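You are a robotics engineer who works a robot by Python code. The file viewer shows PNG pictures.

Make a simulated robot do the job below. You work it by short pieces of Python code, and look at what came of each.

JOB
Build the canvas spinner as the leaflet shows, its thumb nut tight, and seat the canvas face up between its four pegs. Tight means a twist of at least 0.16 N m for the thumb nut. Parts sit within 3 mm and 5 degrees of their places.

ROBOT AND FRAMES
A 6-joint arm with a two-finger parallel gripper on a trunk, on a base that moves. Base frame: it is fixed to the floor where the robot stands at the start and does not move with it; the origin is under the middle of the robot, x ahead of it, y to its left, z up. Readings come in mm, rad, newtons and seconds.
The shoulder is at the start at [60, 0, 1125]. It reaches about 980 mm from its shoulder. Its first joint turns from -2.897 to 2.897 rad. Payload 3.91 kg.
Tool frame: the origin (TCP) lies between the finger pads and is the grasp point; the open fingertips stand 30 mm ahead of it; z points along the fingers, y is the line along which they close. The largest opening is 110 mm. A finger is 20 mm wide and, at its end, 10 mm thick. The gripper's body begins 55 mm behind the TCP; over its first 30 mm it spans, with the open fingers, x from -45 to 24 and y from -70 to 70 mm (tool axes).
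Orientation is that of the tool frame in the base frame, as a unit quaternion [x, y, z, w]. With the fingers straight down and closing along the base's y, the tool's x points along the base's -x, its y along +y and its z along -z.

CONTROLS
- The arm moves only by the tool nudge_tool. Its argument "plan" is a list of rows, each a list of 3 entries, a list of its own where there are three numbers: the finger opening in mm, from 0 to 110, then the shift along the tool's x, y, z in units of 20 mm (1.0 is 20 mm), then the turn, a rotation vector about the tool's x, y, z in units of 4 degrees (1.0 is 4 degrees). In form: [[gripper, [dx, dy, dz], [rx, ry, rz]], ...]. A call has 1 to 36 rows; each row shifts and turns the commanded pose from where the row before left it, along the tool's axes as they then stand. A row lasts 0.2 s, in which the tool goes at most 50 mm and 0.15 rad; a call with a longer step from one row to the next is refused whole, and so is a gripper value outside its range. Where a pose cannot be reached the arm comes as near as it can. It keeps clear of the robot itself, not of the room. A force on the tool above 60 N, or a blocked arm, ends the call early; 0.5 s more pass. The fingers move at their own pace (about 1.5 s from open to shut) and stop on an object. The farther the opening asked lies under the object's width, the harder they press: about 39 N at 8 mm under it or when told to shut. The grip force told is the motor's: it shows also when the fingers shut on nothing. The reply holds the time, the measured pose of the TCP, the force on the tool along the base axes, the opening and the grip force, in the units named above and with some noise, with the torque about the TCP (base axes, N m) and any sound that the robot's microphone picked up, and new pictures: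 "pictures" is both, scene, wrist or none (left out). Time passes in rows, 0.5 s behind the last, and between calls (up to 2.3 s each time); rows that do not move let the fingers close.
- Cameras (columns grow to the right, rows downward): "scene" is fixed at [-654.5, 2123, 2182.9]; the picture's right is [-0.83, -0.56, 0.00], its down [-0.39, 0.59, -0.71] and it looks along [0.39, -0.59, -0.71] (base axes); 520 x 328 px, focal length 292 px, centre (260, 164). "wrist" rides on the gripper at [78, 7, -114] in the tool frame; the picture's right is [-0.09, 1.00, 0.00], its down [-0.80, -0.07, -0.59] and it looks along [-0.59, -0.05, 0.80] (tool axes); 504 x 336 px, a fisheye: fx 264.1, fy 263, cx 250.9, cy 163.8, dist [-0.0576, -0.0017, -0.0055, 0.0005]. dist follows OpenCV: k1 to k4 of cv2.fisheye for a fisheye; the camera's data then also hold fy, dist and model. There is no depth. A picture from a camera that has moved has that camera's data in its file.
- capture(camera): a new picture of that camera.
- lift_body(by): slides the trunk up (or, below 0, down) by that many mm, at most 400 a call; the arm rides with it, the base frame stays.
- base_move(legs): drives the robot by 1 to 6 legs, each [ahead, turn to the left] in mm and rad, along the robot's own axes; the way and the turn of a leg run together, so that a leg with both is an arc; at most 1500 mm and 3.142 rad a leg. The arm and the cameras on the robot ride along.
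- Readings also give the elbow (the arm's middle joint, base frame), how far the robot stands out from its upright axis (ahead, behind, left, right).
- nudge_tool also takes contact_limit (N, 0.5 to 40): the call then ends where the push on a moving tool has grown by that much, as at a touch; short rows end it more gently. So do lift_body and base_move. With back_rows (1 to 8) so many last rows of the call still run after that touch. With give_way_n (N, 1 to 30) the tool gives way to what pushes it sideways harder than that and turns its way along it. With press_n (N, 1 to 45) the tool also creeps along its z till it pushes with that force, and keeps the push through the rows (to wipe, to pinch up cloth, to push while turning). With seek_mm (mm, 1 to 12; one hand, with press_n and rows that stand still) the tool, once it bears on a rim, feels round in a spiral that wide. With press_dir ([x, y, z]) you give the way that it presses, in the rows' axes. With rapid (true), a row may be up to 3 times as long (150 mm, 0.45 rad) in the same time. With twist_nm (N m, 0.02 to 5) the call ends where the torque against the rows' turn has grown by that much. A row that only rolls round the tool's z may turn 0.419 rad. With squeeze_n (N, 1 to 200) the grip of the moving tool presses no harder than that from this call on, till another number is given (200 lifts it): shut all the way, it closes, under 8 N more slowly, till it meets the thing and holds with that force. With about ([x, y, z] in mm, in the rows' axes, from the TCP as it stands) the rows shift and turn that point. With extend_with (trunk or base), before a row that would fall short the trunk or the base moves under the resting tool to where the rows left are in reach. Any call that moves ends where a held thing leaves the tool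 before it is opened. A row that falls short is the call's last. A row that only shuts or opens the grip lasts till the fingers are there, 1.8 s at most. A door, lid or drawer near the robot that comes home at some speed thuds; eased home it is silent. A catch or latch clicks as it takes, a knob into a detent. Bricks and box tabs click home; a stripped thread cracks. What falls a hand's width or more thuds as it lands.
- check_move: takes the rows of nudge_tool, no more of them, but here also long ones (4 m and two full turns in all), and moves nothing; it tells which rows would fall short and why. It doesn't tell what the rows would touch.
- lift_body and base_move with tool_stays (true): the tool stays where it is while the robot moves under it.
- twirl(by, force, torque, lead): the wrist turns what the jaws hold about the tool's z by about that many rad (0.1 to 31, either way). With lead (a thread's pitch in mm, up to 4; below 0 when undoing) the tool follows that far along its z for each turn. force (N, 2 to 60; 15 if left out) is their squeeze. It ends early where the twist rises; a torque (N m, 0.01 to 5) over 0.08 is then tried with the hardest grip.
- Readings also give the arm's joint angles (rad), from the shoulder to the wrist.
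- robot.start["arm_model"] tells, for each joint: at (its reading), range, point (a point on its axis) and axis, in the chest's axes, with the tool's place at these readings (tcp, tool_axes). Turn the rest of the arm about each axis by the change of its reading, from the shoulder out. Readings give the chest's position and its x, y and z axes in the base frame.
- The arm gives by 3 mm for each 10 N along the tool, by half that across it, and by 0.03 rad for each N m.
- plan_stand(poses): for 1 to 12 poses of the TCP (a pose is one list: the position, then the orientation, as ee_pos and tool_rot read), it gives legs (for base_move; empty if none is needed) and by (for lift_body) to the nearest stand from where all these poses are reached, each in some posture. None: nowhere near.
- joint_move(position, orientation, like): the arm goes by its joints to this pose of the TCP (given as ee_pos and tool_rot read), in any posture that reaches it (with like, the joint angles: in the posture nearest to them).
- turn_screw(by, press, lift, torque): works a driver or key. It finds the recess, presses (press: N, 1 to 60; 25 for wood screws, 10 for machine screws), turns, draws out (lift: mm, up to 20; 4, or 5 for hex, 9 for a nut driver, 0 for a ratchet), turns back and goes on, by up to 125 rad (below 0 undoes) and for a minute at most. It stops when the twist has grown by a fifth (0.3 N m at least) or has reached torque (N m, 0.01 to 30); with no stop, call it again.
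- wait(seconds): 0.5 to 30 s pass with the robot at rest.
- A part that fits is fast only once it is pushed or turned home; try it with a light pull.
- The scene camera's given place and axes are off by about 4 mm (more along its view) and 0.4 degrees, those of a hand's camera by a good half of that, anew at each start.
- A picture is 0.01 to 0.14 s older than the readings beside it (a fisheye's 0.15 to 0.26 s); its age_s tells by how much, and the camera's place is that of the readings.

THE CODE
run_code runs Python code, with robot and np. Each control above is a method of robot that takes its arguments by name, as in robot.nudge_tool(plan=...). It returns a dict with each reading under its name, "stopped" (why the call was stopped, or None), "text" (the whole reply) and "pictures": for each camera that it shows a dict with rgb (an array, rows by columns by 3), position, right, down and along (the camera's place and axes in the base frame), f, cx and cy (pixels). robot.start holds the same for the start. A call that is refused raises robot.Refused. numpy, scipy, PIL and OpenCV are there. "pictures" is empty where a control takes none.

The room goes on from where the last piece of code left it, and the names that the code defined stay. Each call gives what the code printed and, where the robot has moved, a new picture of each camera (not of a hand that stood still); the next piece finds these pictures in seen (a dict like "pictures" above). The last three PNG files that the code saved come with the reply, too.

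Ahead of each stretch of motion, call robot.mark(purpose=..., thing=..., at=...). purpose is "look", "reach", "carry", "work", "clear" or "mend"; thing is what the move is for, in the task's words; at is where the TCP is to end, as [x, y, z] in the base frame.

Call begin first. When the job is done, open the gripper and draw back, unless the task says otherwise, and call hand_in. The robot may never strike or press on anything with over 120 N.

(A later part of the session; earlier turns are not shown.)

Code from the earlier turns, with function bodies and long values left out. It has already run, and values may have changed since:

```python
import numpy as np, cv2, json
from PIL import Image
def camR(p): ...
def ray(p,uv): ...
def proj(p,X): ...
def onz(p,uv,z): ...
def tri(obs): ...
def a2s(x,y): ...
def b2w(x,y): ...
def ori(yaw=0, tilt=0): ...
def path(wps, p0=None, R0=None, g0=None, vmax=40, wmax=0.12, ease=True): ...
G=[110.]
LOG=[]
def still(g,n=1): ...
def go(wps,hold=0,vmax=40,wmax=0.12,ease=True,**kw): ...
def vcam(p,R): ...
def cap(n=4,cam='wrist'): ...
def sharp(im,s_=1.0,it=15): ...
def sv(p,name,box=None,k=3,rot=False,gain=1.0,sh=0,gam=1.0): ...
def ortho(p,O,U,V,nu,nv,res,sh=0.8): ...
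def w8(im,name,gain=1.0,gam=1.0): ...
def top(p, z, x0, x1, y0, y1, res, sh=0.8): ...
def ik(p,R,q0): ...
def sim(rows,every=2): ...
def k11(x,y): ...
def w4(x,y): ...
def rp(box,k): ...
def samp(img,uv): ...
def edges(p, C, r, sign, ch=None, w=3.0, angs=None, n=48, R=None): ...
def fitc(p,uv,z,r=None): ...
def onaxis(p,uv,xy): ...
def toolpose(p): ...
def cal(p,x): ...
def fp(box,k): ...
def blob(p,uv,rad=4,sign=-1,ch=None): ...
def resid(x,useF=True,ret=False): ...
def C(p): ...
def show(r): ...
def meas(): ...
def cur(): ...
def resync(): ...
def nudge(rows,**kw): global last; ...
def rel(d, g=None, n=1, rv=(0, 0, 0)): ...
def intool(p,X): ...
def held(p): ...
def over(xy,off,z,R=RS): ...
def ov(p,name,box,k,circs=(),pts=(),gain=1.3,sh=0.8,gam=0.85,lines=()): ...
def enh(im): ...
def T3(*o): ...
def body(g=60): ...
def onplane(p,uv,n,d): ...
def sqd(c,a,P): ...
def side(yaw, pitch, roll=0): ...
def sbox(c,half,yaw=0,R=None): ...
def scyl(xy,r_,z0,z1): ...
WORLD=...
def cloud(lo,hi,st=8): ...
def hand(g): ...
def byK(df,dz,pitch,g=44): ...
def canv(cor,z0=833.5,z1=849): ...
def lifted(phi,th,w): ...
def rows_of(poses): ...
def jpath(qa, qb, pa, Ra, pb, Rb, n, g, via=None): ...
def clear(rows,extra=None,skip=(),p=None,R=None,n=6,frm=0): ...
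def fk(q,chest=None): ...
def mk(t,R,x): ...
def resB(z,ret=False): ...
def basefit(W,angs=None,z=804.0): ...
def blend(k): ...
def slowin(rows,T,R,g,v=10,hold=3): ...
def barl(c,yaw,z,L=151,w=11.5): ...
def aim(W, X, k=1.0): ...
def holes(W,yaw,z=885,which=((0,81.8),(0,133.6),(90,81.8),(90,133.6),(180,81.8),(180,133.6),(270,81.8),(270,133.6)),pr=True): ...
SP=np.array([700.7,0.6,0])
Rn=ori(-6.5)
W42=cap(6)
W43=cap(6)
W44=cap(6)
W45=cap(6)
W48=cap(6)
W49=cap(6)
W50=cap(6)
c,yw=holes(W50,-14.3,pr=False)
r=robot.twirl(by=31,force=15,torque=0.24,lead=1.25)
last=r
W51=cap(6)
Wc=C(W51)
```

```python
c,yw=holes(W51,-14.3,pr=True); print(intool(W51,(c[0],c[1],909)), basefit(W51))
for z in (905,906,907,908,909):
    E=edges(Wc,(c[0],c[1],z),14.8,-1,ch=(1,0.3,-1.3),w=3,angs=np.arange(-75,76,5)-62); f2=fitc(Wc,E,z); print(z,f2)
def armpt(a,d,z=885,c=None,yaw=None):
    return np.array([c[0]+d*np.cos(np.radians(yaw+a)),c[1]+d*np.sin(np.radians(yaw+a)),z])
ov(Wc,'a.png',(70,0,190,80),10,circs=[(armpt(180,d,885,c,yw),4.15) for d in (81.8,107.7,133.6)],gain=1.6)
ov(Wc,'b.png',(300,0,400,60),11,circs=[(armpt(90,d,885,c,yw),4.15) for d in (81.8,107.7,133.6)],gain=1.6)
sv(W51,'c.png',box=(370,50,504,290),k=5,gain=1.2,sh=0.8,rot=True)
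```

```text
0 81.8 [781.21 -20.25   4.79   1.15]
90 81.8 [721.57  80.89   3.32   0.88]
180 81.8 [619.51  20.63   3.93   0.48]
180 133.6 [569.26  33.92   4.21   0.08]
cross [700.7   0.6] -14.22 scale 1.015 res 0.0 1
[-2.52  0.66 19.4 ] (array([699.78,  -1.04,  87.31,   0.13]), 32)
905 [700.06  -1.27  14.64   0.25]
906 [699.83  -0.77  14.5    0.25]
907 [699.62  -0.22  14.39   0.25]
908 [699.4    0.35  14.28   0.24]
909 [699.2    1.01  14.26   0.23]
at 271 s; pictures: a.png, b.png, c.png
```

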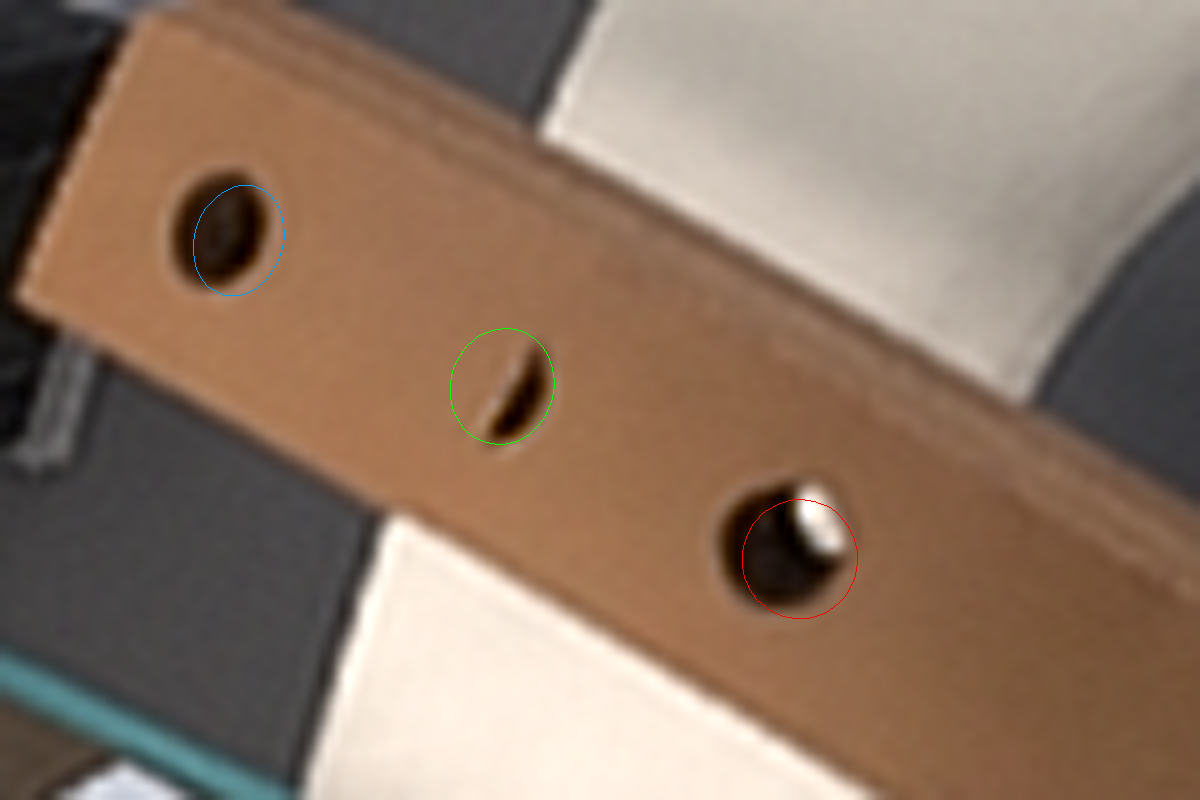

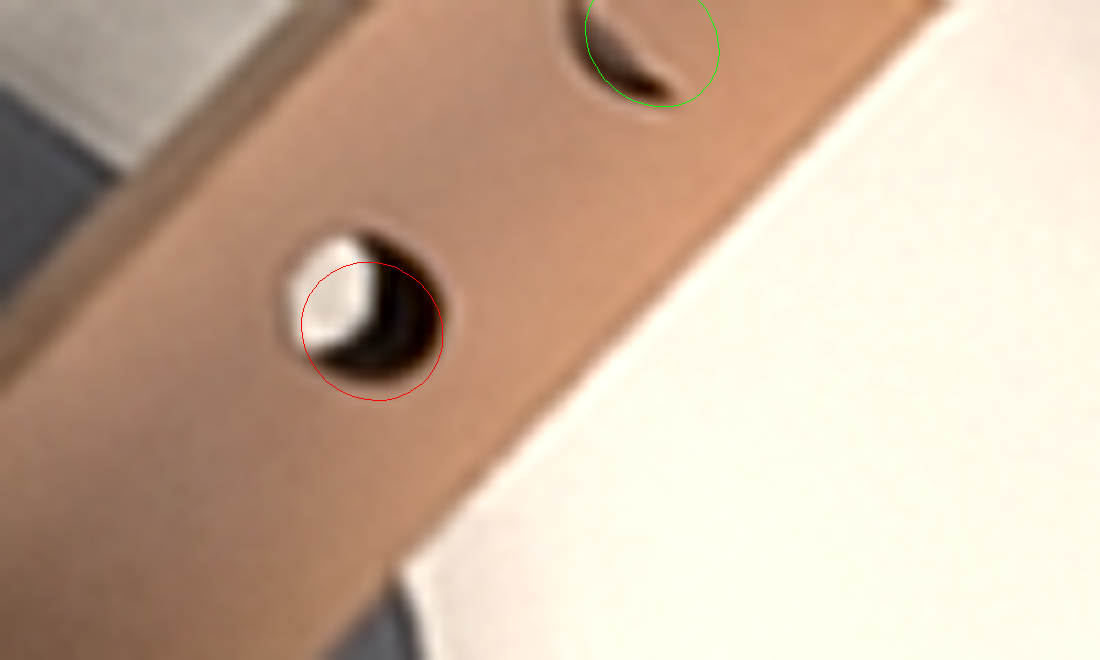

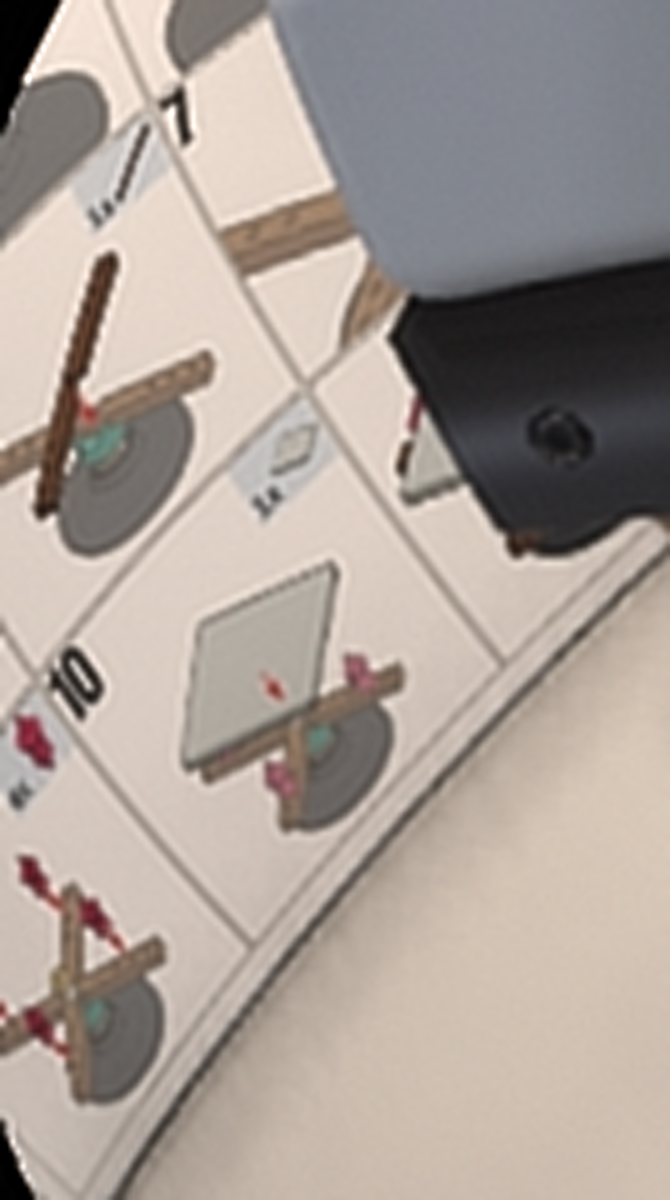

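```python
def profile(W,a,c,yw,z=885,d=np.arange(70,145,0.1),lat=0):
    Wc=C(W); u=np.array([np.cos(np.radians(yw+a)),np.sin(np.radians(yw+a)),0]); v=np.array([-u[1],u[0],0])
    X=np.r_[c,z]+np.outer(d,u)+lat*v
    return d,samp(Wc['rgb'][...,0].astype(float),proj(Wc,X))
def rect(W,a,c,yw,z=885,k=12):
    Wc=C(W); u=np.array([np.cos(np.radians(yw+a)),np.sin(np.radians(yw+a)),0]); v=np.array([-u[1],u[0],0])
    d=np.arange(70,150,1/k); l=np.arange(-8,8,1/k)
    X=np.r_[c,z]+d[None,:,None]*u+l[:,None,None]*v
    uv=proj(Wc,X.reshape(-1,3)).reshape(len(l),len(d),2).astype(np.float32)
    return cv2.remap(Wc['rgb'].astype(np.float32),uv[...,0],uv[...,1],cv2.INTER_CUBIC)
ims=[]
for W in (W48,W49,W50):
    c,yw=holes(W,-14.3,pr=False)
    for a in (90,270):
        d,v=profile(W,a,c,yw); g=np.gradient(np.convolve(v,np.ones(5)/5,'same'))
        out=[]
        for lo,hi,s in ((75,80,-1),(84,89,1),(99,104,-1),(103,108,1),(127,132,-1),(135,141,1)):
            m=(d>lo)&(d<hi); i=np.argmax(s*g[m]); gg=s*g[m]; w=np.clip(gg-0.5*gg[i],0,None); out.append((d[m]*w).sum()/w.sum())
        print(a,np.round(out,2))
        if W is not W48: ims.append(rect(W,a,c,yw))
ims.append(rect(W51,180,(699.4,0.9),-14.3))
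Image.fromarray(np.clip(np.vstack(ims)*1.5,0,255).astype(np.uint8)).save('a.png')
```

```text
cross [701.65   0.06] -14.45 scale 0.9965 res 0.06 4
90 [ 77.46  85.4  102.15 104.7  129.35 136.99]
270 [ 77.46  85.45 102.22 104.6  129.29 136.91]
cross [699.82   1.5 ] -14.43 scale 1.0011 res 0.12 4
90 [ 77.66  85.67 102.67 105.19 129.87 137.76]
270 [ 77.78  85.85 102.58 105.11 129.91 137.57]
cross [700.28   0.98] -14.34 scale 1.0054 res 0.11 4
90 [ 77.93  86.22 103.15 105.48 130.5  138.24]
270 [ 78.13  86.2  103.18 105.61 130.55 138.35]
at 271 s; pictures: a.png
```

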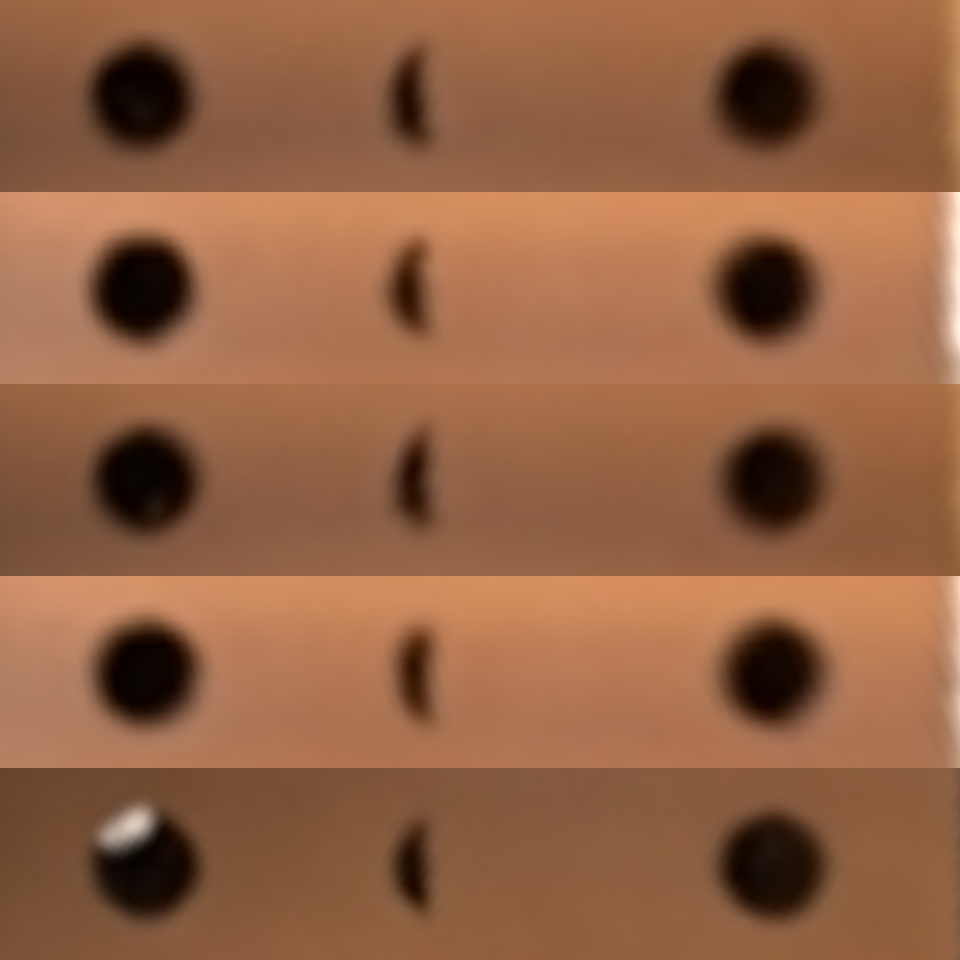

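```python
PG=[(634.6,-328.5),(626.6,-398),(618.6,-467.5),(610.6,-537)]
for i in (1,2,3):
    print('peg',i+1)
    for W,nm in ((W42,'42'),(W43,'43'),(W44,'44'),(W45,'45')):
        Wc=C(W); out=[]
        for z in (852,854,856):
            c=np.array(PG[i]); 
            for it in range(2):
                angs=np.arange(0,360,8) if i==2 else (np.arange(-10,170,6) if i==1 else np.arange(-170,10,6))
                E=edges(Wc,(c[0],c[1],z),15,-1,ch=(1,-1.5,0.5),w=3,angs=angs); f=fitc(Wc,E,z); c=f[:2]
            out.append(f)
        print(nm,np.round(out,2).tolist())
Wc=C(W44)
ov(Wc,'a.png',(230,30,480,130),5,circs=[((p[0],p[1],z),r) for p in PG[:3] for z,r in ((854,15),(854,5),(871,2.7),(828,10))])
```

```text
peg 2
42 [[628.93, -394.54, 16.22, 0.09], [628.46, -395.18, 15.92, 0.07], [627.88, -396.04, 15.59, 0.17]]
43 [[628.36, -395.21, 16.17, 1.36], [627.88, -395.66, 15.62, 0.48], [627.03, -397.07, 15.28, 0.82]]
44 [[629.05, -394.91, 16.18, 1.34], [628.73, -395.25, 15.67, 0.33], [627.98, -396.58, 15.3, 0.77]]
45 [[628.94, -396.24, 17.39, 0.95], [630.54, -396.1, 15.68, 0.46], [629.74, -397.48, 15.33, 0.75]]
peg 3
42 [[621.28, -465.06, 16.33, 0.08], [620.72, -465.16, 16.11, 0.09], [620.13, -465.29, 15.87, 0.09]]
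43 [[620.73, -465.27, 16.26, 0.11], [620.01, -465.42, 15.96, 0.11], [619.27, -465.57, 15.65, 0.11]]
44 [[621.58, -464.63, 16.23, 0.1], [620.95, -464.75, 15.95, 0.1], [620.28, -464.89, 15.65, 0.09]]
45 [[622.93, -466.0, 16.08, 0.75], [622.61, -466.05, 16.0, 0.08], [621.94, -466.19, 15.71, 0.08]]
peg 4
42 [[613.73, -535.9, 16.33, 0.1], [613.25, -535.0, 16.08, 0.1], [612.77, -534.1, 15.84, 0.1]]
43 [[613.19, -535.64, 16.05, 0.23], [612.6, -534.48, 15.75, 0.22], [612.01, -533.29, 15.45, 0.23]]
44 [[613.94, -535.09, 16.05, 0.15], [613.42, -533.9, 15.76, 0.15], [612.89, -532.75, 15.44, 0.14]]
45 [[614.76, -537.37, 15.91, 1.45], [614.34, -535.91, 15.89, 1.09], [614.64, -534.18, 15.62, 0.14]]
at 271 s; pictures: a.png
```

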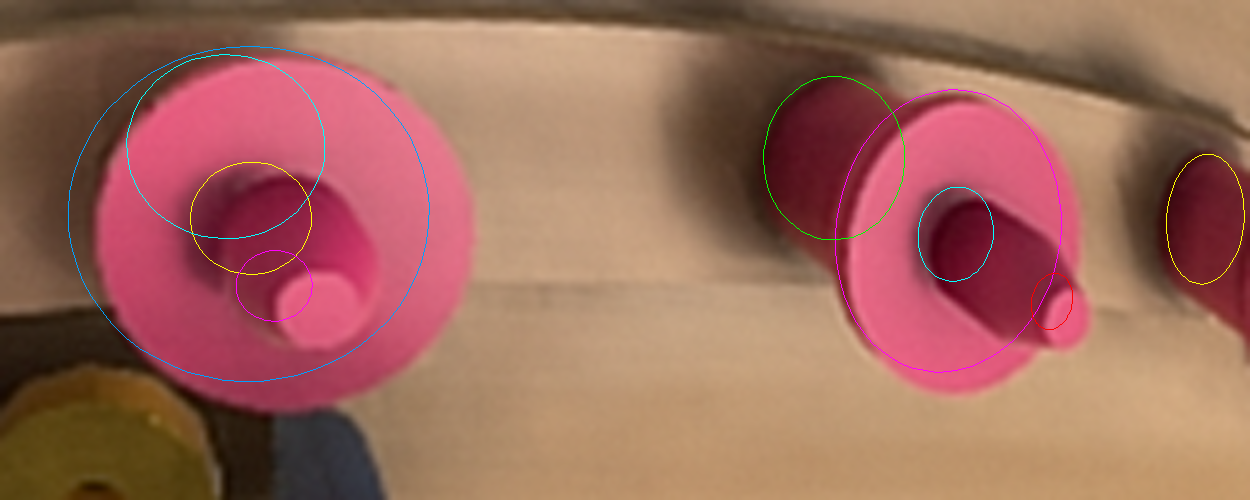

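```python
PG=[np.array(p) for p in [(636.0,-325.6),(628.3,-395.2),(620.6,-465.0),(613.0,-534.6)]]
def zat(Wc,uv,xy):
    o=Wc['position']; d=onz(Wc,np.array([uv]),800)[0]-o; s=((np.array(xy)-o[:2])@d[:2])/(d[:2]@d[:2]); return o+s*d
print(zat(C(W44),(230+317.5/5-.5,30+310.5/5-.5),(620.95,-464.75)), zat(C(W44),(230+1066/5-.5,30+320/5-.5),(628.7,-395.0)))
print(list(WORLD))
for i,p in enumerate(PG): print(i, WORLD['peg%d'%(i+1)](np.array([[p[0],p[1],880.]])))
```

```text
[ 586.49 -462.8   956.13] [ 591.36 -392.47  937.94]
['table', 'board', 'leaflet', 'wallR', 'wallB', 'canvas', 'rail1', 'rail2', 'nut', 'rack', 'base', 'boss', 'spindle', 'block', 'peg1', 'peg2', 'peg3', 'peg4', 'hubS', 'barL', 'barU']
0 [9.]
1 [9.]
2 [9.]
3 [9.]
at 271 s; pictures: none, as the robot has not moved
```

```python
def zat(Wc,uv,xy):
    o=Wc['position']; d=np.ravel(onz(Wc,np.array([uv]),800))-o; s=((np.array(xy)-o[:2])@d[:2])/(d[:2]@d[:2]); return o+s*d
print(zat(C(W44),(230+317.5/5-.5,30+310.5/5-.5),(620.95,-464.75)), zat(C(W44),(230+1066/5-.5,30+320/5-.5),(628.7,-395.0)))
def pegsdf(xy,z0):
    fs=[scyl(xy,10,z0,z0+23),scyl(xy,16,z0+23,z0+26),scyl(xy,5,z0+26,z0+45)]
    return lambda P:np.min([f(P) for f in fs],0)
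for i,p_ in enumerate(PG): WORLD['peg%d'%(i+1)]=pegsdf(p_,828)
WORLD['nut']=scyl(SP,15,894,909)
p0=cur()[0]; print(cur()[1].as_euler('xyz',degrees=True))
T=np.r_[PG[0],889.]
rows=path([(p0+[0,0,28],ori(-58),45),(np.array([680,-90,965]),ori(-42),26),(np.array([640,-300,935]),ori(-9),26),(np.r_[PG[0],908],Rn,26)],vmax=38)
rows=slowin(rows,T,Rn,26,v=10,hold=2)
clear(rows); sim(rows,3); print(len(rows))
```

```text
[ 620.95 -464.75  871.06] [ 628.94 -395.13  870.04]
[-178.99    0.45  117.94]
clear: [(('finger', 'peg1'), (5.0, 14)), (('finger', 'nut'), (6.7, 0)), (('finger', 'spindle'), (13.7, 1)), (('finger', 'barU'), (20.4, 0)), (('finger', 'barL'), (20.5, 0)), (('finger', 'hubS'), (26.4, 0))]
0 [700.   2. 943.] [-0.53, 0.53, 2.1, -0.01, 0.52, 1.44]
3 [684. -70. 965.] [-0.38, 0.42, 2.21, 0.0, 0.51, 1.01]
6 [ 663. -174.  961.] [-0.12, 0.38, 2.31, 0.0, 0.45, 0.48]
9 [ 645. -273.  943.] [0.15, 0.42, 2.32, 0.0, 0.4, -0.05]
12 [ 636. -326.  908.] [0.28, 0.53, 2.29, 0.0, 0.32, -0.32]
15 [ 636. -326.  889.] [0.28, 0.58, 2.28, 0.0, 0.28, -0.32]
16 [ 636. -326.  889.] [0.28, 0.58, 2.28, 0.0, 0.28, -0.32]
17
at 271 s; pictures: none, as the robot has not moved
```

```python
robot.mark(purpose='reach',thing='peg',at=[636.0,-325.6,885.5])
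nudge(rows,squeeze_n=200)
W52=cap(6); Wc=C(W52)
print(toolpose(W52)[0], toolpose(W52)[1].as_euler('xyz',degrees=True))
def flange(W,xy,z,angs=None,r=16):
    Wc=C(W); c=np.array(xy[:2],float); angs=np.r_[np.arange(110,251,6)] if angs is None else angs
    for it in range(2):
        E=edges(Wc,(c[0],c[1],z),r,-1,ch=(1,-1.5,0.5),w=3,angs=angs); f=fitc(Wc,E,z); c=f[:2]
    return f
f=flange(W52,PG[0],854); print(f,intool(W52,(f[0],f[1],854)))
sv(W52,'a.png',k=2,gain=1.2)
ov(Wc,'b.png',(200,70,300,170),9,circs=[((f[0],f[1],z),r) for z,r in ((854,16),(854,5),(871,3),(828,10))])
```

```text
{'stopped': None, 't': 274.6, 'ee_pos': [636.1, -328.5, 889.3], 'contact_force': [1.0, -1.2, -0.5], 'wrist_torque': [0.04, 0.02, 0.02], 'width': 25.4, 'grasp_force': 0.1, 'joint angles': [0.288, 0.578, 0.0, 2.279, -0.003, 0.286, -0.316]}
  > mean force: [-0.07, -0.17, 0.23]
  meas [ 635.28 -328.07  889.66] meas-cmd [-0.72 -2.47  0.66] [-0.07  0.06 -0.34]
[ 634.46 -327.63  890.02] [-179.96    0.01  173.21]
[ 630.99 -325.54   14.56    0.94] [ 3.7   1.69 36.02]
at 275 s; pictures: scene, wrist, a.png, b.png
```

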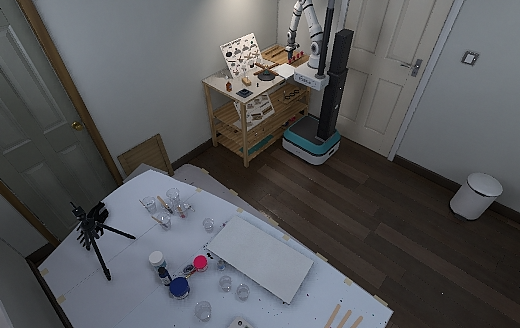

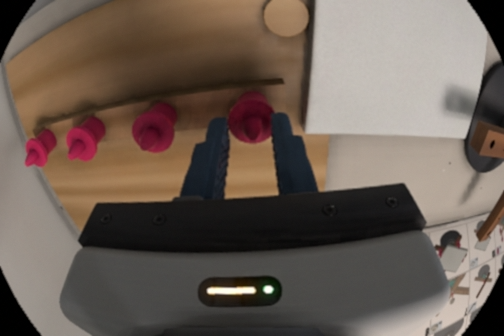

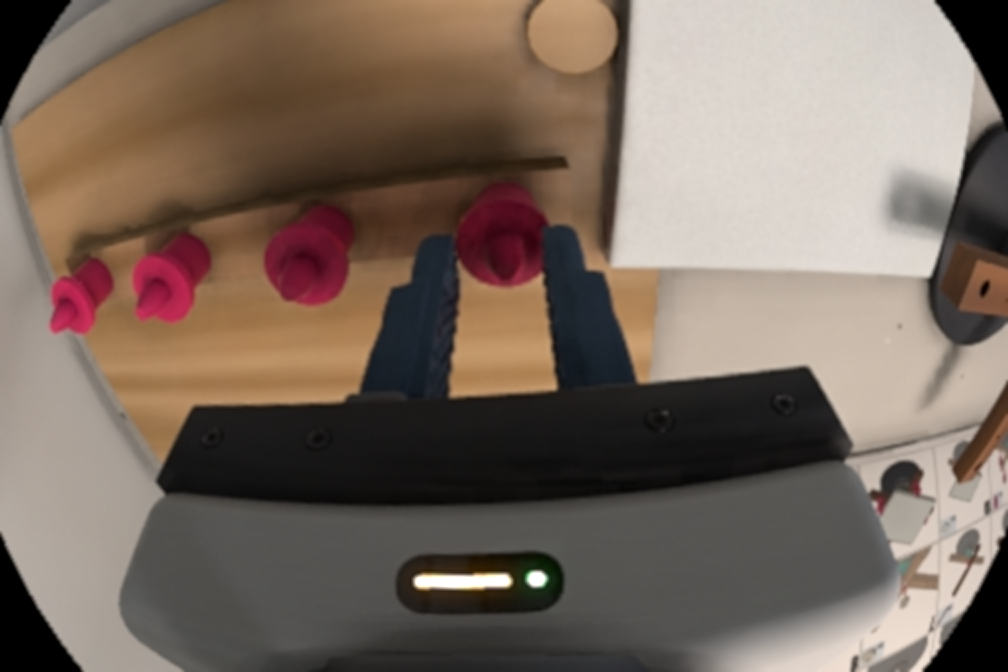

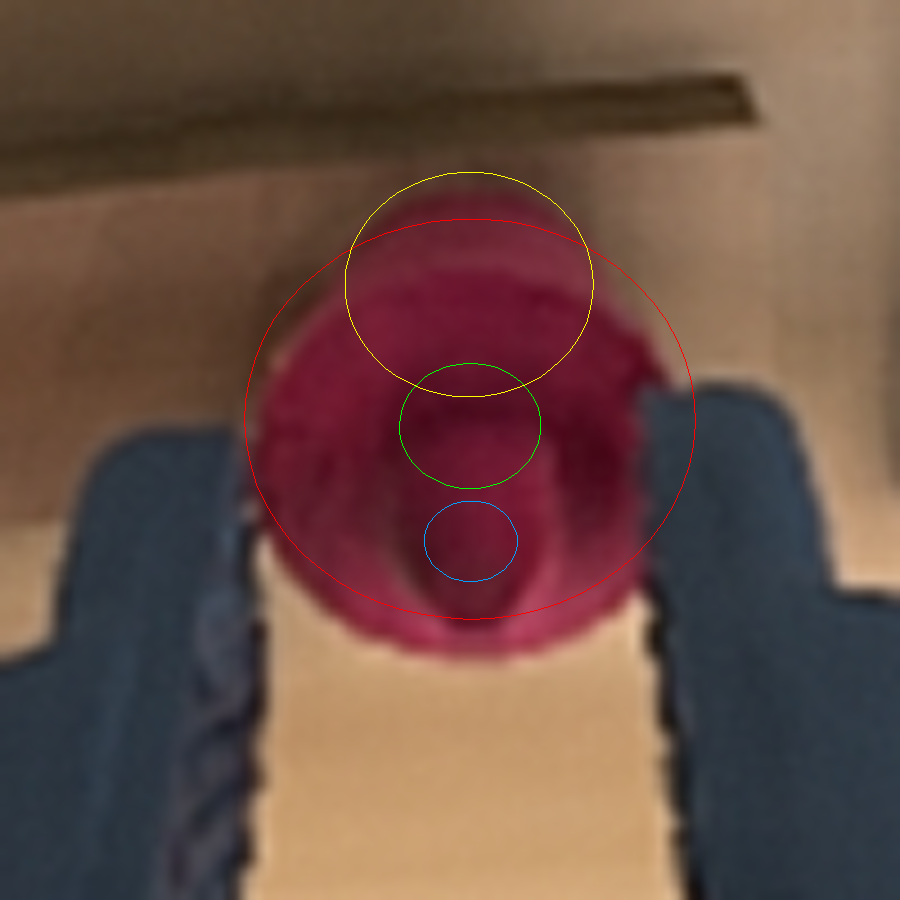

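```python
def flange(W,xy,z,angs=None,r=16,fix=True):
    Wc=C(W); c=np.array(xy[:2],float); angs=np.r_[np.arange(-58,46,4)] if angs is None else angs
    for it in range(3):
        E=edges(Wc,(c[0],c[1],z),r,-1,ch=(0.3,-1,0),w=3,angs=angs); f=fitc(Wc,E,z,r=r if fix else None); c=f[:2]
    return f
f=flange(W52,PG[0],854); print(f,intool(W52,(f[0],f[1],854)))
print(flange(W52,PG[0],854,np.r_[np.arange(-58,46,4),np.arange(215,250,4),np.arange(105,130,4)],fix=False))
for z in (852,853,854,855,856):
    print(z,flange(W52,PG[1],z,np.arange(-170,30,6),fix=False),flange(W52,PG[2],z,np.arange(-170,10,6),fix=False))
ov(Wc,'b.png',(200,70,300,170),9,circs=[((f[0],f[1],z),r) for z,r in ((854,16),(854,5),(871,3),(828,10))],gain=2)
```

```text
[ 634.52 -326.23   16.      0.14] [ 0.11  1.42 36.02]
[ 634.71 -326.04   15.86    0.19]
852 [ 628.21 -397.24   15.89    0.27] [ 620.63 -468.16   15.79    0.99]
853 [ 627.75 -396.67   15.79    0.26] [ 620.3  -467.41   15.59    1.  ]
854 [ 627.29 -396.11   15.68    0.26] [ 619.92 -466.42   15.47    1.08]
855 [ 626.84 -395.55   15.58    0.26] [ 619.51 -465.4    15.36    1.1 ]
856 [ 626.38 -394.98   15.48    0.26] [ 619.12 -464.41   15.24    1.13]
at 275 s; pictures: b.png
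```

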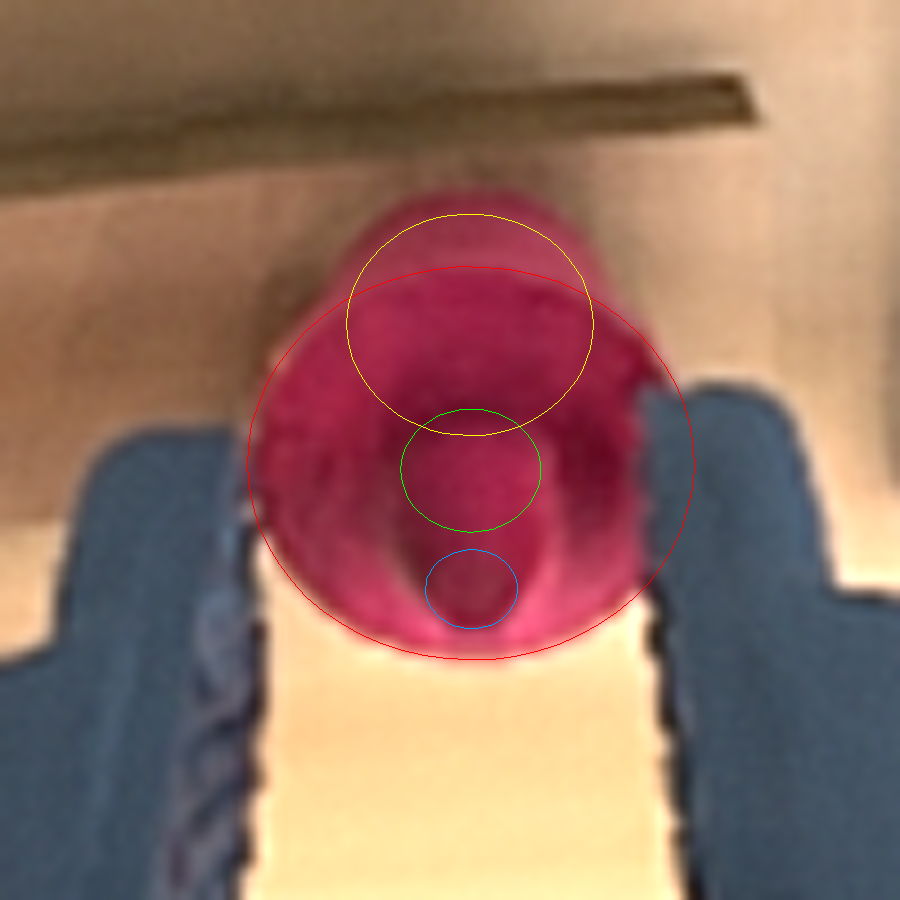

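```python
rows=rel((-0.3,0.6,-3.0),26,1)+still(0,1)
nudge(rows,squeeze_n=25)
W53=cap(6); Wc=C(W53)
print(toolpose(W53)[0], toolpose(W53)[1].as_euler('xyz',degrees=True))
sv(W53,'b.png',box=(200,70,300,170),k=9,gain=2,sh=0.8)
```

```text
{'stopped': None, 't': 276.0, 'ee_pos': [637.3, -328.1, 885.6], 'contact_force': [-0.3, 0.3, -0.3], 'wrist_torque': [-0.01, 0.03, 0.02], 'width': 10.5, 'grasp_force': 20.4, 'joint angles': [0.286, 0.588, 0.0, 2.278, 0.002, 0.279, -0.318]}
  meas [ 636.55 -326.95  885.67] meas-cmd [ 0.85 -1.95 -0.33] [ 0.07  0.1  -0.25]
[ 635.79 -325.79  885.75] [179.87  -0.1  173.27]
at 276 s; pictures: scene, wrist, b.png
```

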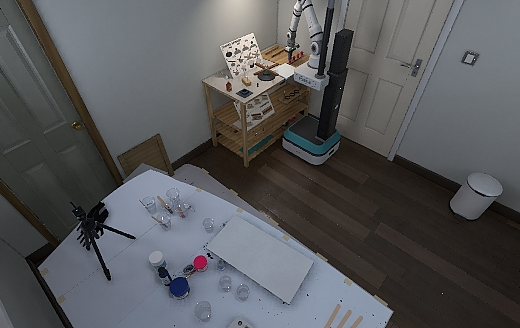

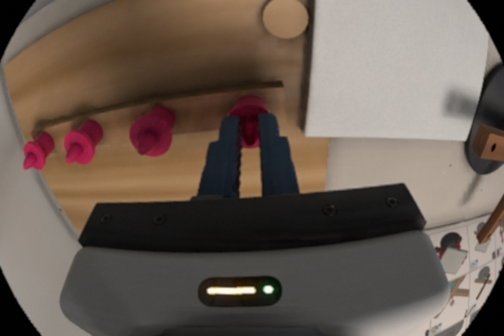

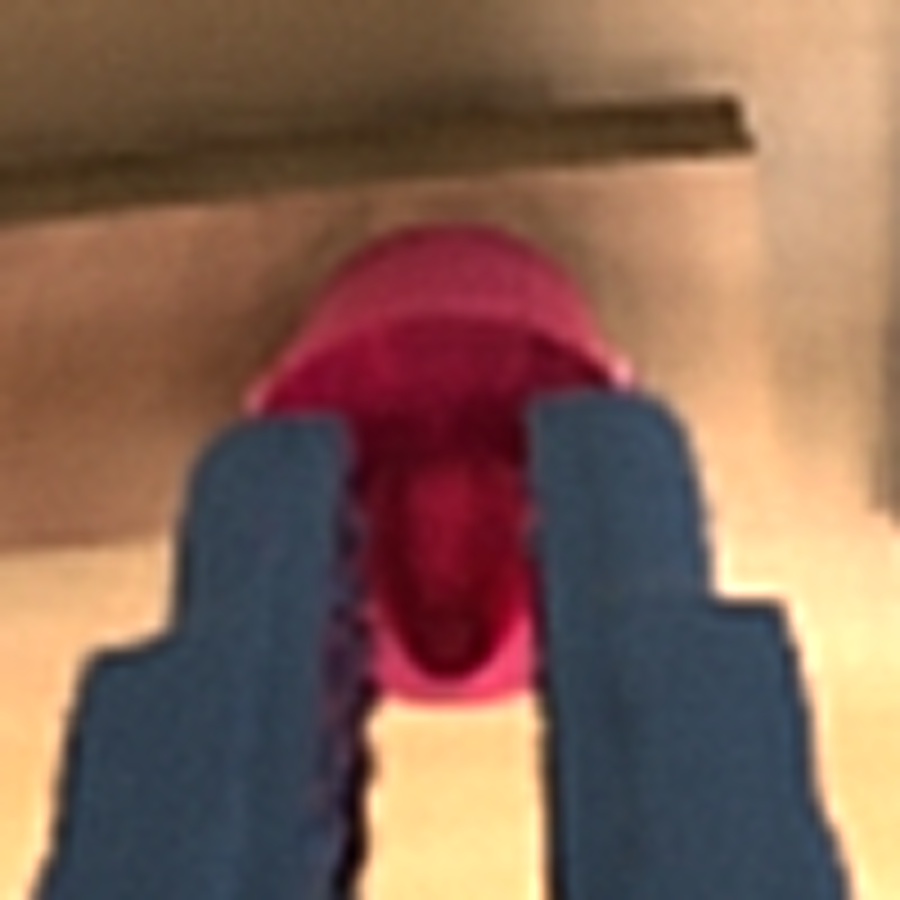

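```python
def armpt(a,d=106.75,z=885,c=None,yaw=None):
    c=SP if c is None else c; yaw=YW if yaw is None else yaw
    return np.array([c[0]+d*np.cos(np.radians(yaw+a)),c[1]+d*np.sin(np.radians(yaw+a)),z])
YW=-14.3
H=armpt(90); print(H)
robot.mark(purpose='carry',thing='peg',at=[float(H[0]),float(H[1]),943])
nudge(rel((0,0,30),0,6),contact_limit=8)
W54=cap(6); Wc=C(W54)
sv(W54,'b.png',box=(200,50,300,170),k=8,gain=2,sh=0.8)
```

```text
[727.07 104.04 885.  ]
{'stopped': None, 't': 277.7, 'ee_pos': [635.4, -326.4, 914.9], 'contact_force': [-0.9, 0.5, 0.3], 'wrist_torque': [0.01, 0.02, 0.0], 'width': 10.5, 'grasp_force': 20.2, 'joint angles': [0.286, 0.513, 0.0, 2.285, 0.0, 0.349, -0.316]}
  meas [ 635.41 -326.28  914.5 ] meas-cmd [-0.29 -1.28 -1.5 ] [ 0.07  0.18 -0.23]
at 278 s; pictures: scene, wrist, b.png
```

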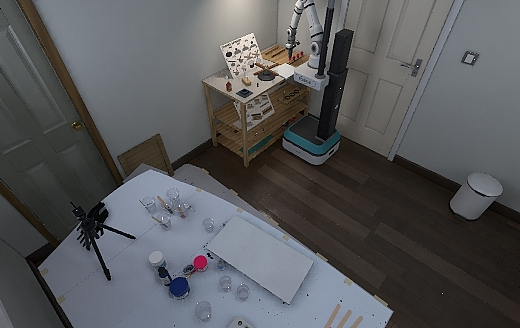

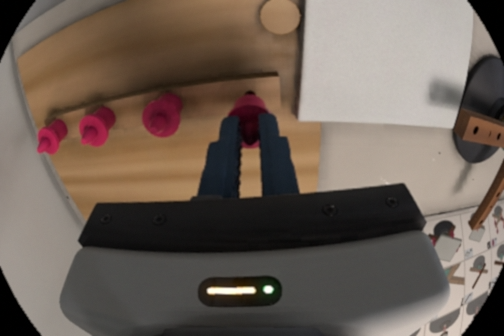

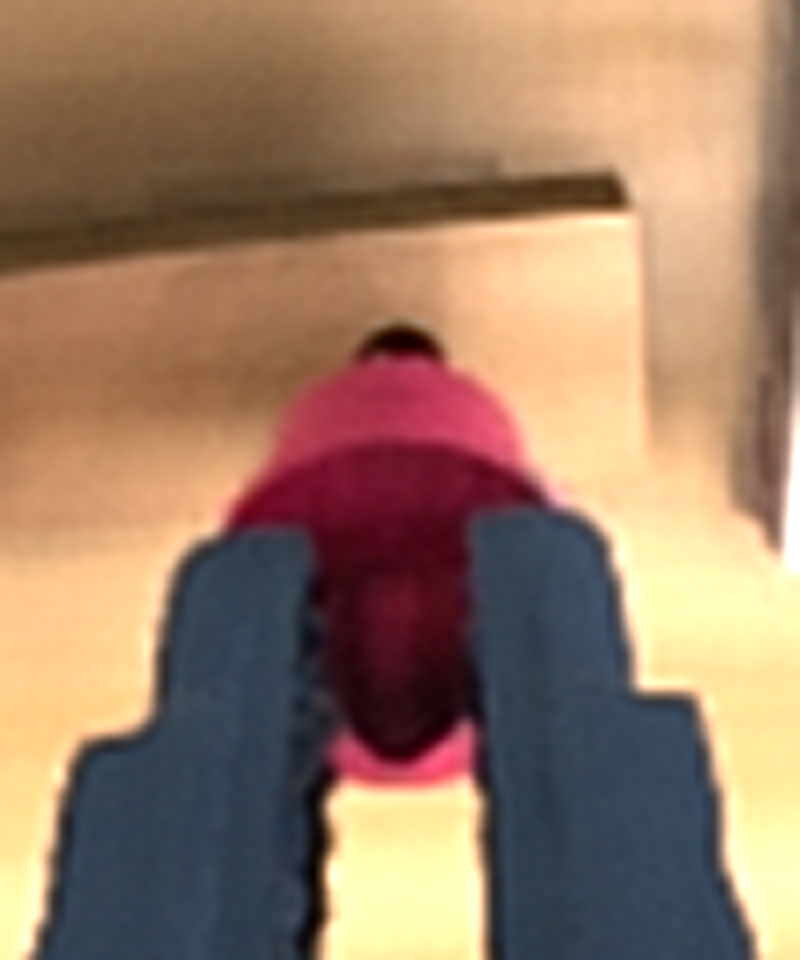

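```python
Wc=C(W52)
for z in (826,827,828,829,830):
    E=edges(Wc,(634.6,-326.15,z),11,-1,ch=(1,-1.5,0.5),w=3,angs=np.arange(105,245,5)); print(z,fitc(Wc,E,z))
Wc=C(W54)
for z in (826,828,830):
    E=edges(Wc,(635.4,-326,z),4.2,1,w=3,angs=np.arange(120,230,8)); print('hole',z,fitc(Wc,E,z,r=4.2))
def pegin(W,zf=31,zb=57,rb=11):
    Hc=held(W)
    E1=edges(Hc,(0,0,zf),16,-1,ch=(0.3,-1,0),w=3,angs=np.arange(166,196,4))
    E2=edges(Hc,(0,0,zf),16,1,ch=(1,0,0),w=3,angs=np.arange(-25,35,5))
    E3=edges(Hc,(0,0,zb),rb,-1,ch=(0.3,-1,0),w=3,angs=np.r_[np.arange(-65,-20,5),np.arange(30,75,5)])
    X1=onz(Hc,E1,zf);X2=onz(Hc,E2,zf)
    f=fitc(Hc,np.vstack([E1,E2]),zf); fb=fitc(Hc,E3,zb); fb2=fitc(Hc,E3,zb,r=rb)
    print('flange',f,'body',fb,fb2); return f,fb2
f,fb=pegin(W54); pegin(W53)
ov(held(W54),'b.png',(200,80,300,170),9,circs=[((f[0],f[1],31),16),((fb[0],fb[1],57),11),((0,0,31),5.3),((0,0,14),3)],gain=2)
```

```text
826 [ 634.72 -326.03   11.37    0.09]
827 [ 634.32 -325.96   11.33    0.09]
828 [ 633.91 -325.89   11.29    0.1 ]
829 [ 633.52 -325.82   11.26    0.12]
830 [ 633.2  -325.76   11.25    0.13]
hole 826 [ 636.44 -326.39    4.2     0.05]
hole 828 [ 635.68 -326.27    4.2     0.09]
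hole 830 [ 634.93 -326.13    4.2     0.12]
flange [-0.96 -0.12 15.68  0.07] body [-0.2  -0.27 11.54  0.05] [ 0.57 -0.23 11.    0.14]
flange [-1.02  0.31 15.59  0.13] body [-0.32 -0.13 11.79  0.24] [ 0.78 -0.03 11.    0.26]
at 278 s; pictures: b.png
```

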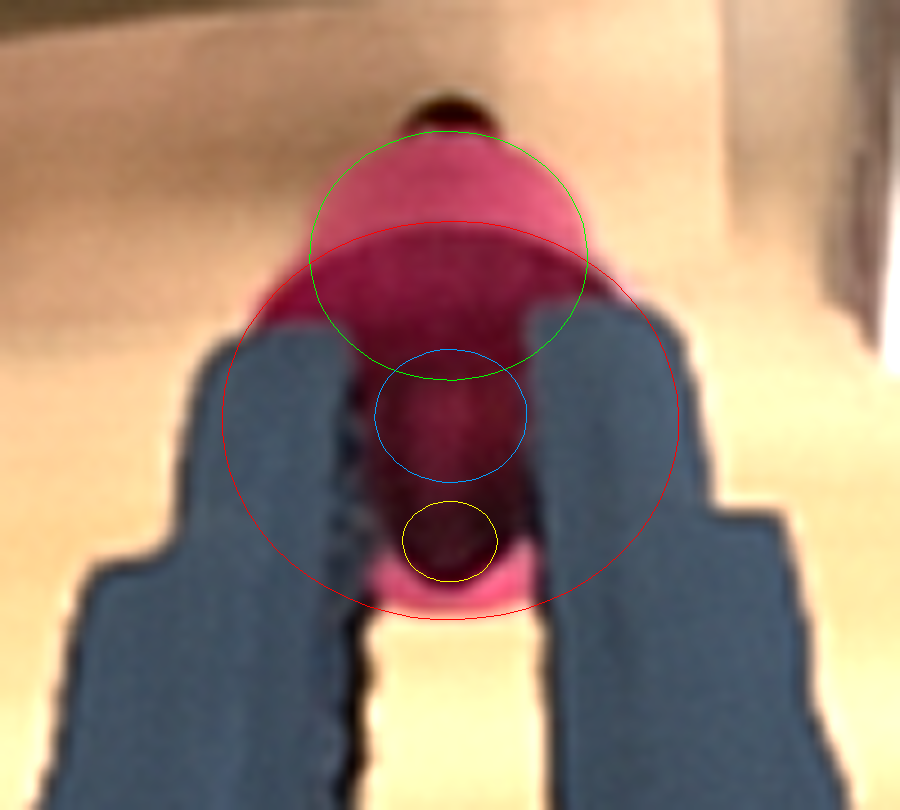

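```python
PEG=np.array([-0.6,-0.2])
pegc=np.array([[r_*np.cos(a),r_*np.sin(a),z] for a in np.linspace(0,6.28,12) for z,r_ in ((31,16),(58,11.4),(75,4))])
p0=cur()[0]; T=over(H,PEG,965,Rn)
rows=path([(p0+[8,30,40],Rn,0),(np.array([675,-150,1000]),Rn,0),(np.array([712,30,1002]),Rn,0),(T+[-1,-4,12],Rn,0)],vmax=38)
rows=slowin(rows,T,Rn,0,v=7,hold=3)
m=clear(rows,extra=pegc,skip=('peg1',)); print(len(rows))
if m>3:
    nudge(rows)
    W55=cap(6); Wc=C(W55)
    print(toolpose(W55)[0], toolpose(W55)[1].as_euler('xyz',degrees=True))
    c,yw=holes(W55,YW)
    sv(W55,'a.png',k=2,gain=1.2)
```

```text
clear: [(('held', 'barU'), (5.0, 19)), (('held', 'nut'), (17.9, 10)), (('held', 'spindle'), (18.9, 10)), (('held', 'rack'), (19.7, 0)), (('held', 'board'), (37.1, 0)), (('held', 'canvas'), (41.2, 0))]
20
{'stopped': None, 't': 281.8, 'ee_pos': [726.5, 103.5, 962.9], 'contact_force': [-0.2, -1.0, -1.0], 'wrist_torque': [0.0, 0.01, -0.02], 'width': 10.5, 'grasp_force': 20.8, 'joint angles': [-0.686, 0.599, 0.0, 1.866, 0.007, 0.675, 0.646]}
  > mean force: [-0.02, -0.03, -0.41]
  meas [726.17 103.42 963.75] meas-cmd [-0.32 -0.89 -1.25] [0.24 0.05 0.02]
[725.84 103.34 964.6 ] [179.76  -0.13 173.58]
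0 81.8 [779.62 -21.48   3.97   0.1 ]
90 81.8 [720.73  78.17   4.12   0.61]
90 133.6 [734.54 129.21   3.43   0.59]
180 81.8 [620.61  18.93   4.14   0.19]
270 81.8 [679.9  -80.46   3.99   0.13]
270 133.6 [ 667.04 -130.73    3.92    0.25]
cross [700.11  -1.18] -14.29 scale 1.0014 res 0.14 4
at 282 s; pictures: scene, wrist, a.png
```

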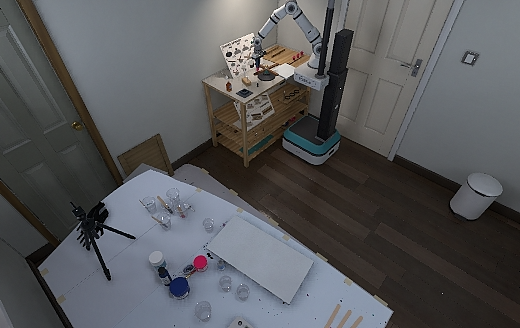

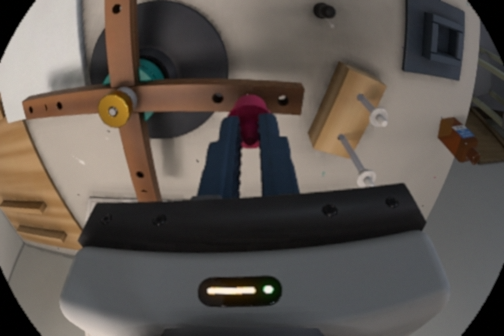

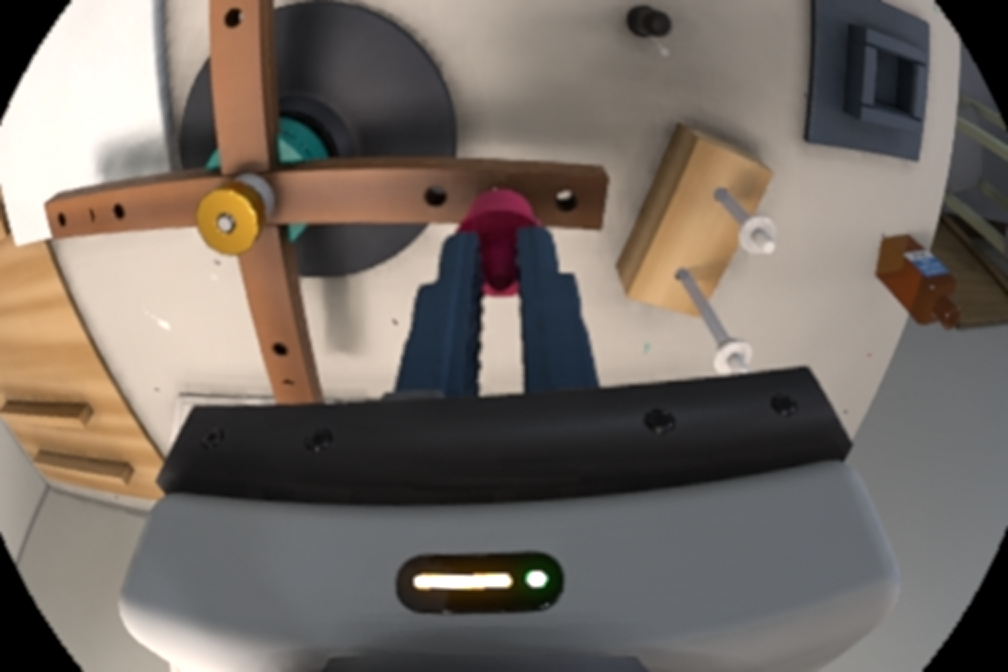

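```python
def hole1(W,X,r=4.05):
    Wc=C(W); X=np.array(X,float)
    # direction from the camera: the dark (far wall) side of the hole is trusted
    az=np.degrees(np.arctan2(X[1]-Wc['position'][1],X[0]-Wc['position'][0]))
    for it in range(2):
        E=edges(Wc,X,r,1,w=2.4,angs=az+np.arange(-100,101,10)); f=fitc(Wc,E,X[2],r=r); X=np.r_[f[:2],X[2]]
    return f
h1=hole1(W55,armpt(90,81.8,c=c,yaw=yw)); h3=hole1(W55,armpt(90,133.7,c=c,yaw=yw)); print(h1,h3,np.linalg.norm(h3[:2]-h1[:2]))
hm=h1[:2]+(h3[:2]-h1[:2])*25/52; Hh=armpt(90,c=c,yaw=yw); print(hm,Hh)
print(intool(W55,np.r_[hm,885]),intool(W55,Hh)); pegin(W55,31,58,11.4)
ov(Wc,'b.png',(200,70,310,130),10,circs=[(np.r_[h1[:2],885],4.05),(np.r_[h3[:2],885],4.05),(np.r_[hm,885],4.05)],gain=1.8)
```

```text
[720.64  78.15   4.05   0.14] [733.59 128.94   4.05   0.08] 52.42472864191263
[726.87 102.57] [726.46 102.27 885.  ]
[-1.29 -0.98 79.59] [-0.93 -1.32 79.59]
flange [-0.98  0.01 15.63  0.09] body [ 1.71 -0.54  9.95  0.74] [-0.64 -0.91 11.4   0.97]
at 282 s; pictures: b.png
```

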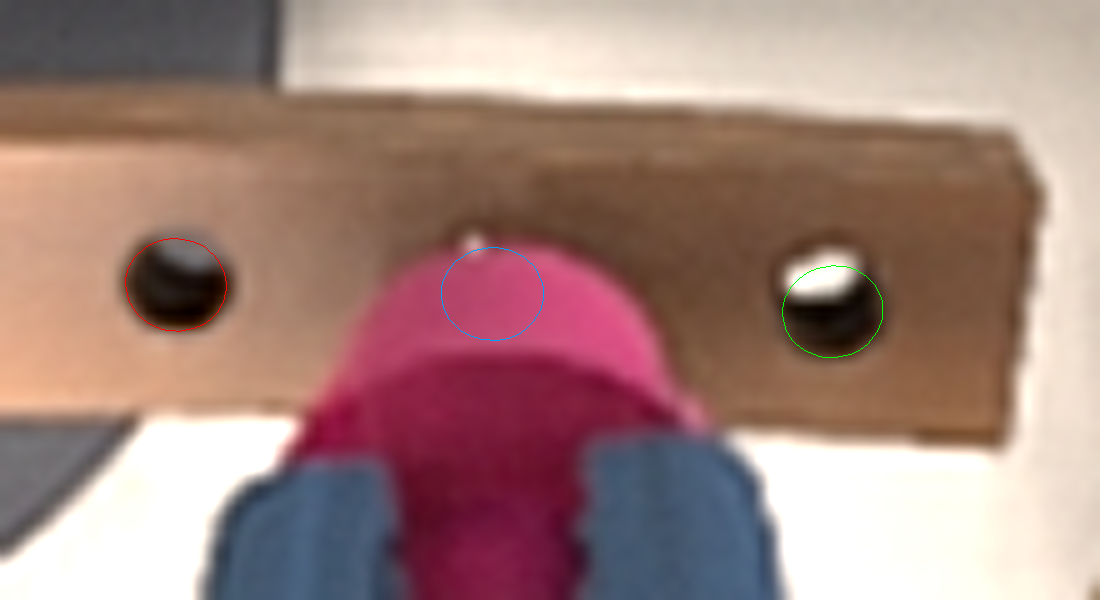

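```python
rows=rel((0.0,-0.9,-3),0,1)+rel((0,0,-21),0,10)
nudge(rows,contact_limit=3)
W56=cap(6); Wc=C(W56)
print(toolpose(W56)[0], toolpose(W56)[1].as_euler('xyz',degrees=True))
c,yw=holes(W56,YW,pr=False); Hh=armpt(90,c=c,yaw=yw); print(intool(W56,Hh)); pegin(W56,31,58,11.4)
print(last['text'])
sv(W56,'b.png',box=(195,70,315,160),k=9,gain=1.8,sh=0.8)
```

```text
{'stopped': "stopped in row 11: the force on the tool changed by as much as was asked; the commanded pose now lies on the row's line, as far along as the tool got", 't': 284.8, 'ee_pos': [727.8, 102.3, 942.4], 'contact_force': [0.8, 0.3, 1.7], 'wrist_torque': [0.01, 0.0, -0.03], 'width': 10.5, 'grasp_force': 20.8, 'joint angles': [-0.684, 0.639, 0.0, 1.871, 0.003, 0.63, 0.646]}
  > stopped in row 11: the force on the tool changed by as much as was asked; the commanded pose now lies on the row's line, as far along as the tool got
  meas [727.34 102.81 942.16] meas-cmd [ 0.84 -0.59  1.16] [ 0.21 -0.09  0.03]
[726.88 103.33 941.93] [179.81   0.04 173.59]
cross [701.67  -0.7 ] -15.39 scale 1.0178 res 0.0 2
[-3.18 -0.95 56.93]
flange [-1.01  0.07 15.6   0.1 ] body [ 1.69  0.74 11.62  0.7 ] [ 2.13  0.74 11.4   0.7 ]
t: 284.8
ee_pos: [727.8, 102.3, 942.4]
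tool_rot: [0.057, 0.998, 0.002, 0.001]
contact_force: [0.8, 0.3, 1.7]
wrist_torque: [0.01, 0.0, -0.03]
width: 10.5
grasp_force: 20.8
joint angles: [-0.684, 0.639, 0.0, 1.871, 0.003, 0.63, 0.646]
elbow: [513.4, -26.5, 1423.7]
joints allow a turn about the tool's z of: [2.269, -3.665]
trunk travel left (down, up): [-550.0, 60.0]
robot x, y, heading: [222.9, -156.1, -0.146]
stands out: [521.0, 260.0, 386.0, 263.0]
chest position: [223.9, -153.7, 1125.6]
chest axes: [[0.989, -0.1476, 0.0], [0.1476, 0.989, 0.0], [0.0001, 0.0, 1.0]]
stopped in row 11: the force on the tool changed by as much as was asked; the commanded pose now lies on the row's line, as far along as the tool got
at 285 s; pictures: scene, wrist, b.png
```

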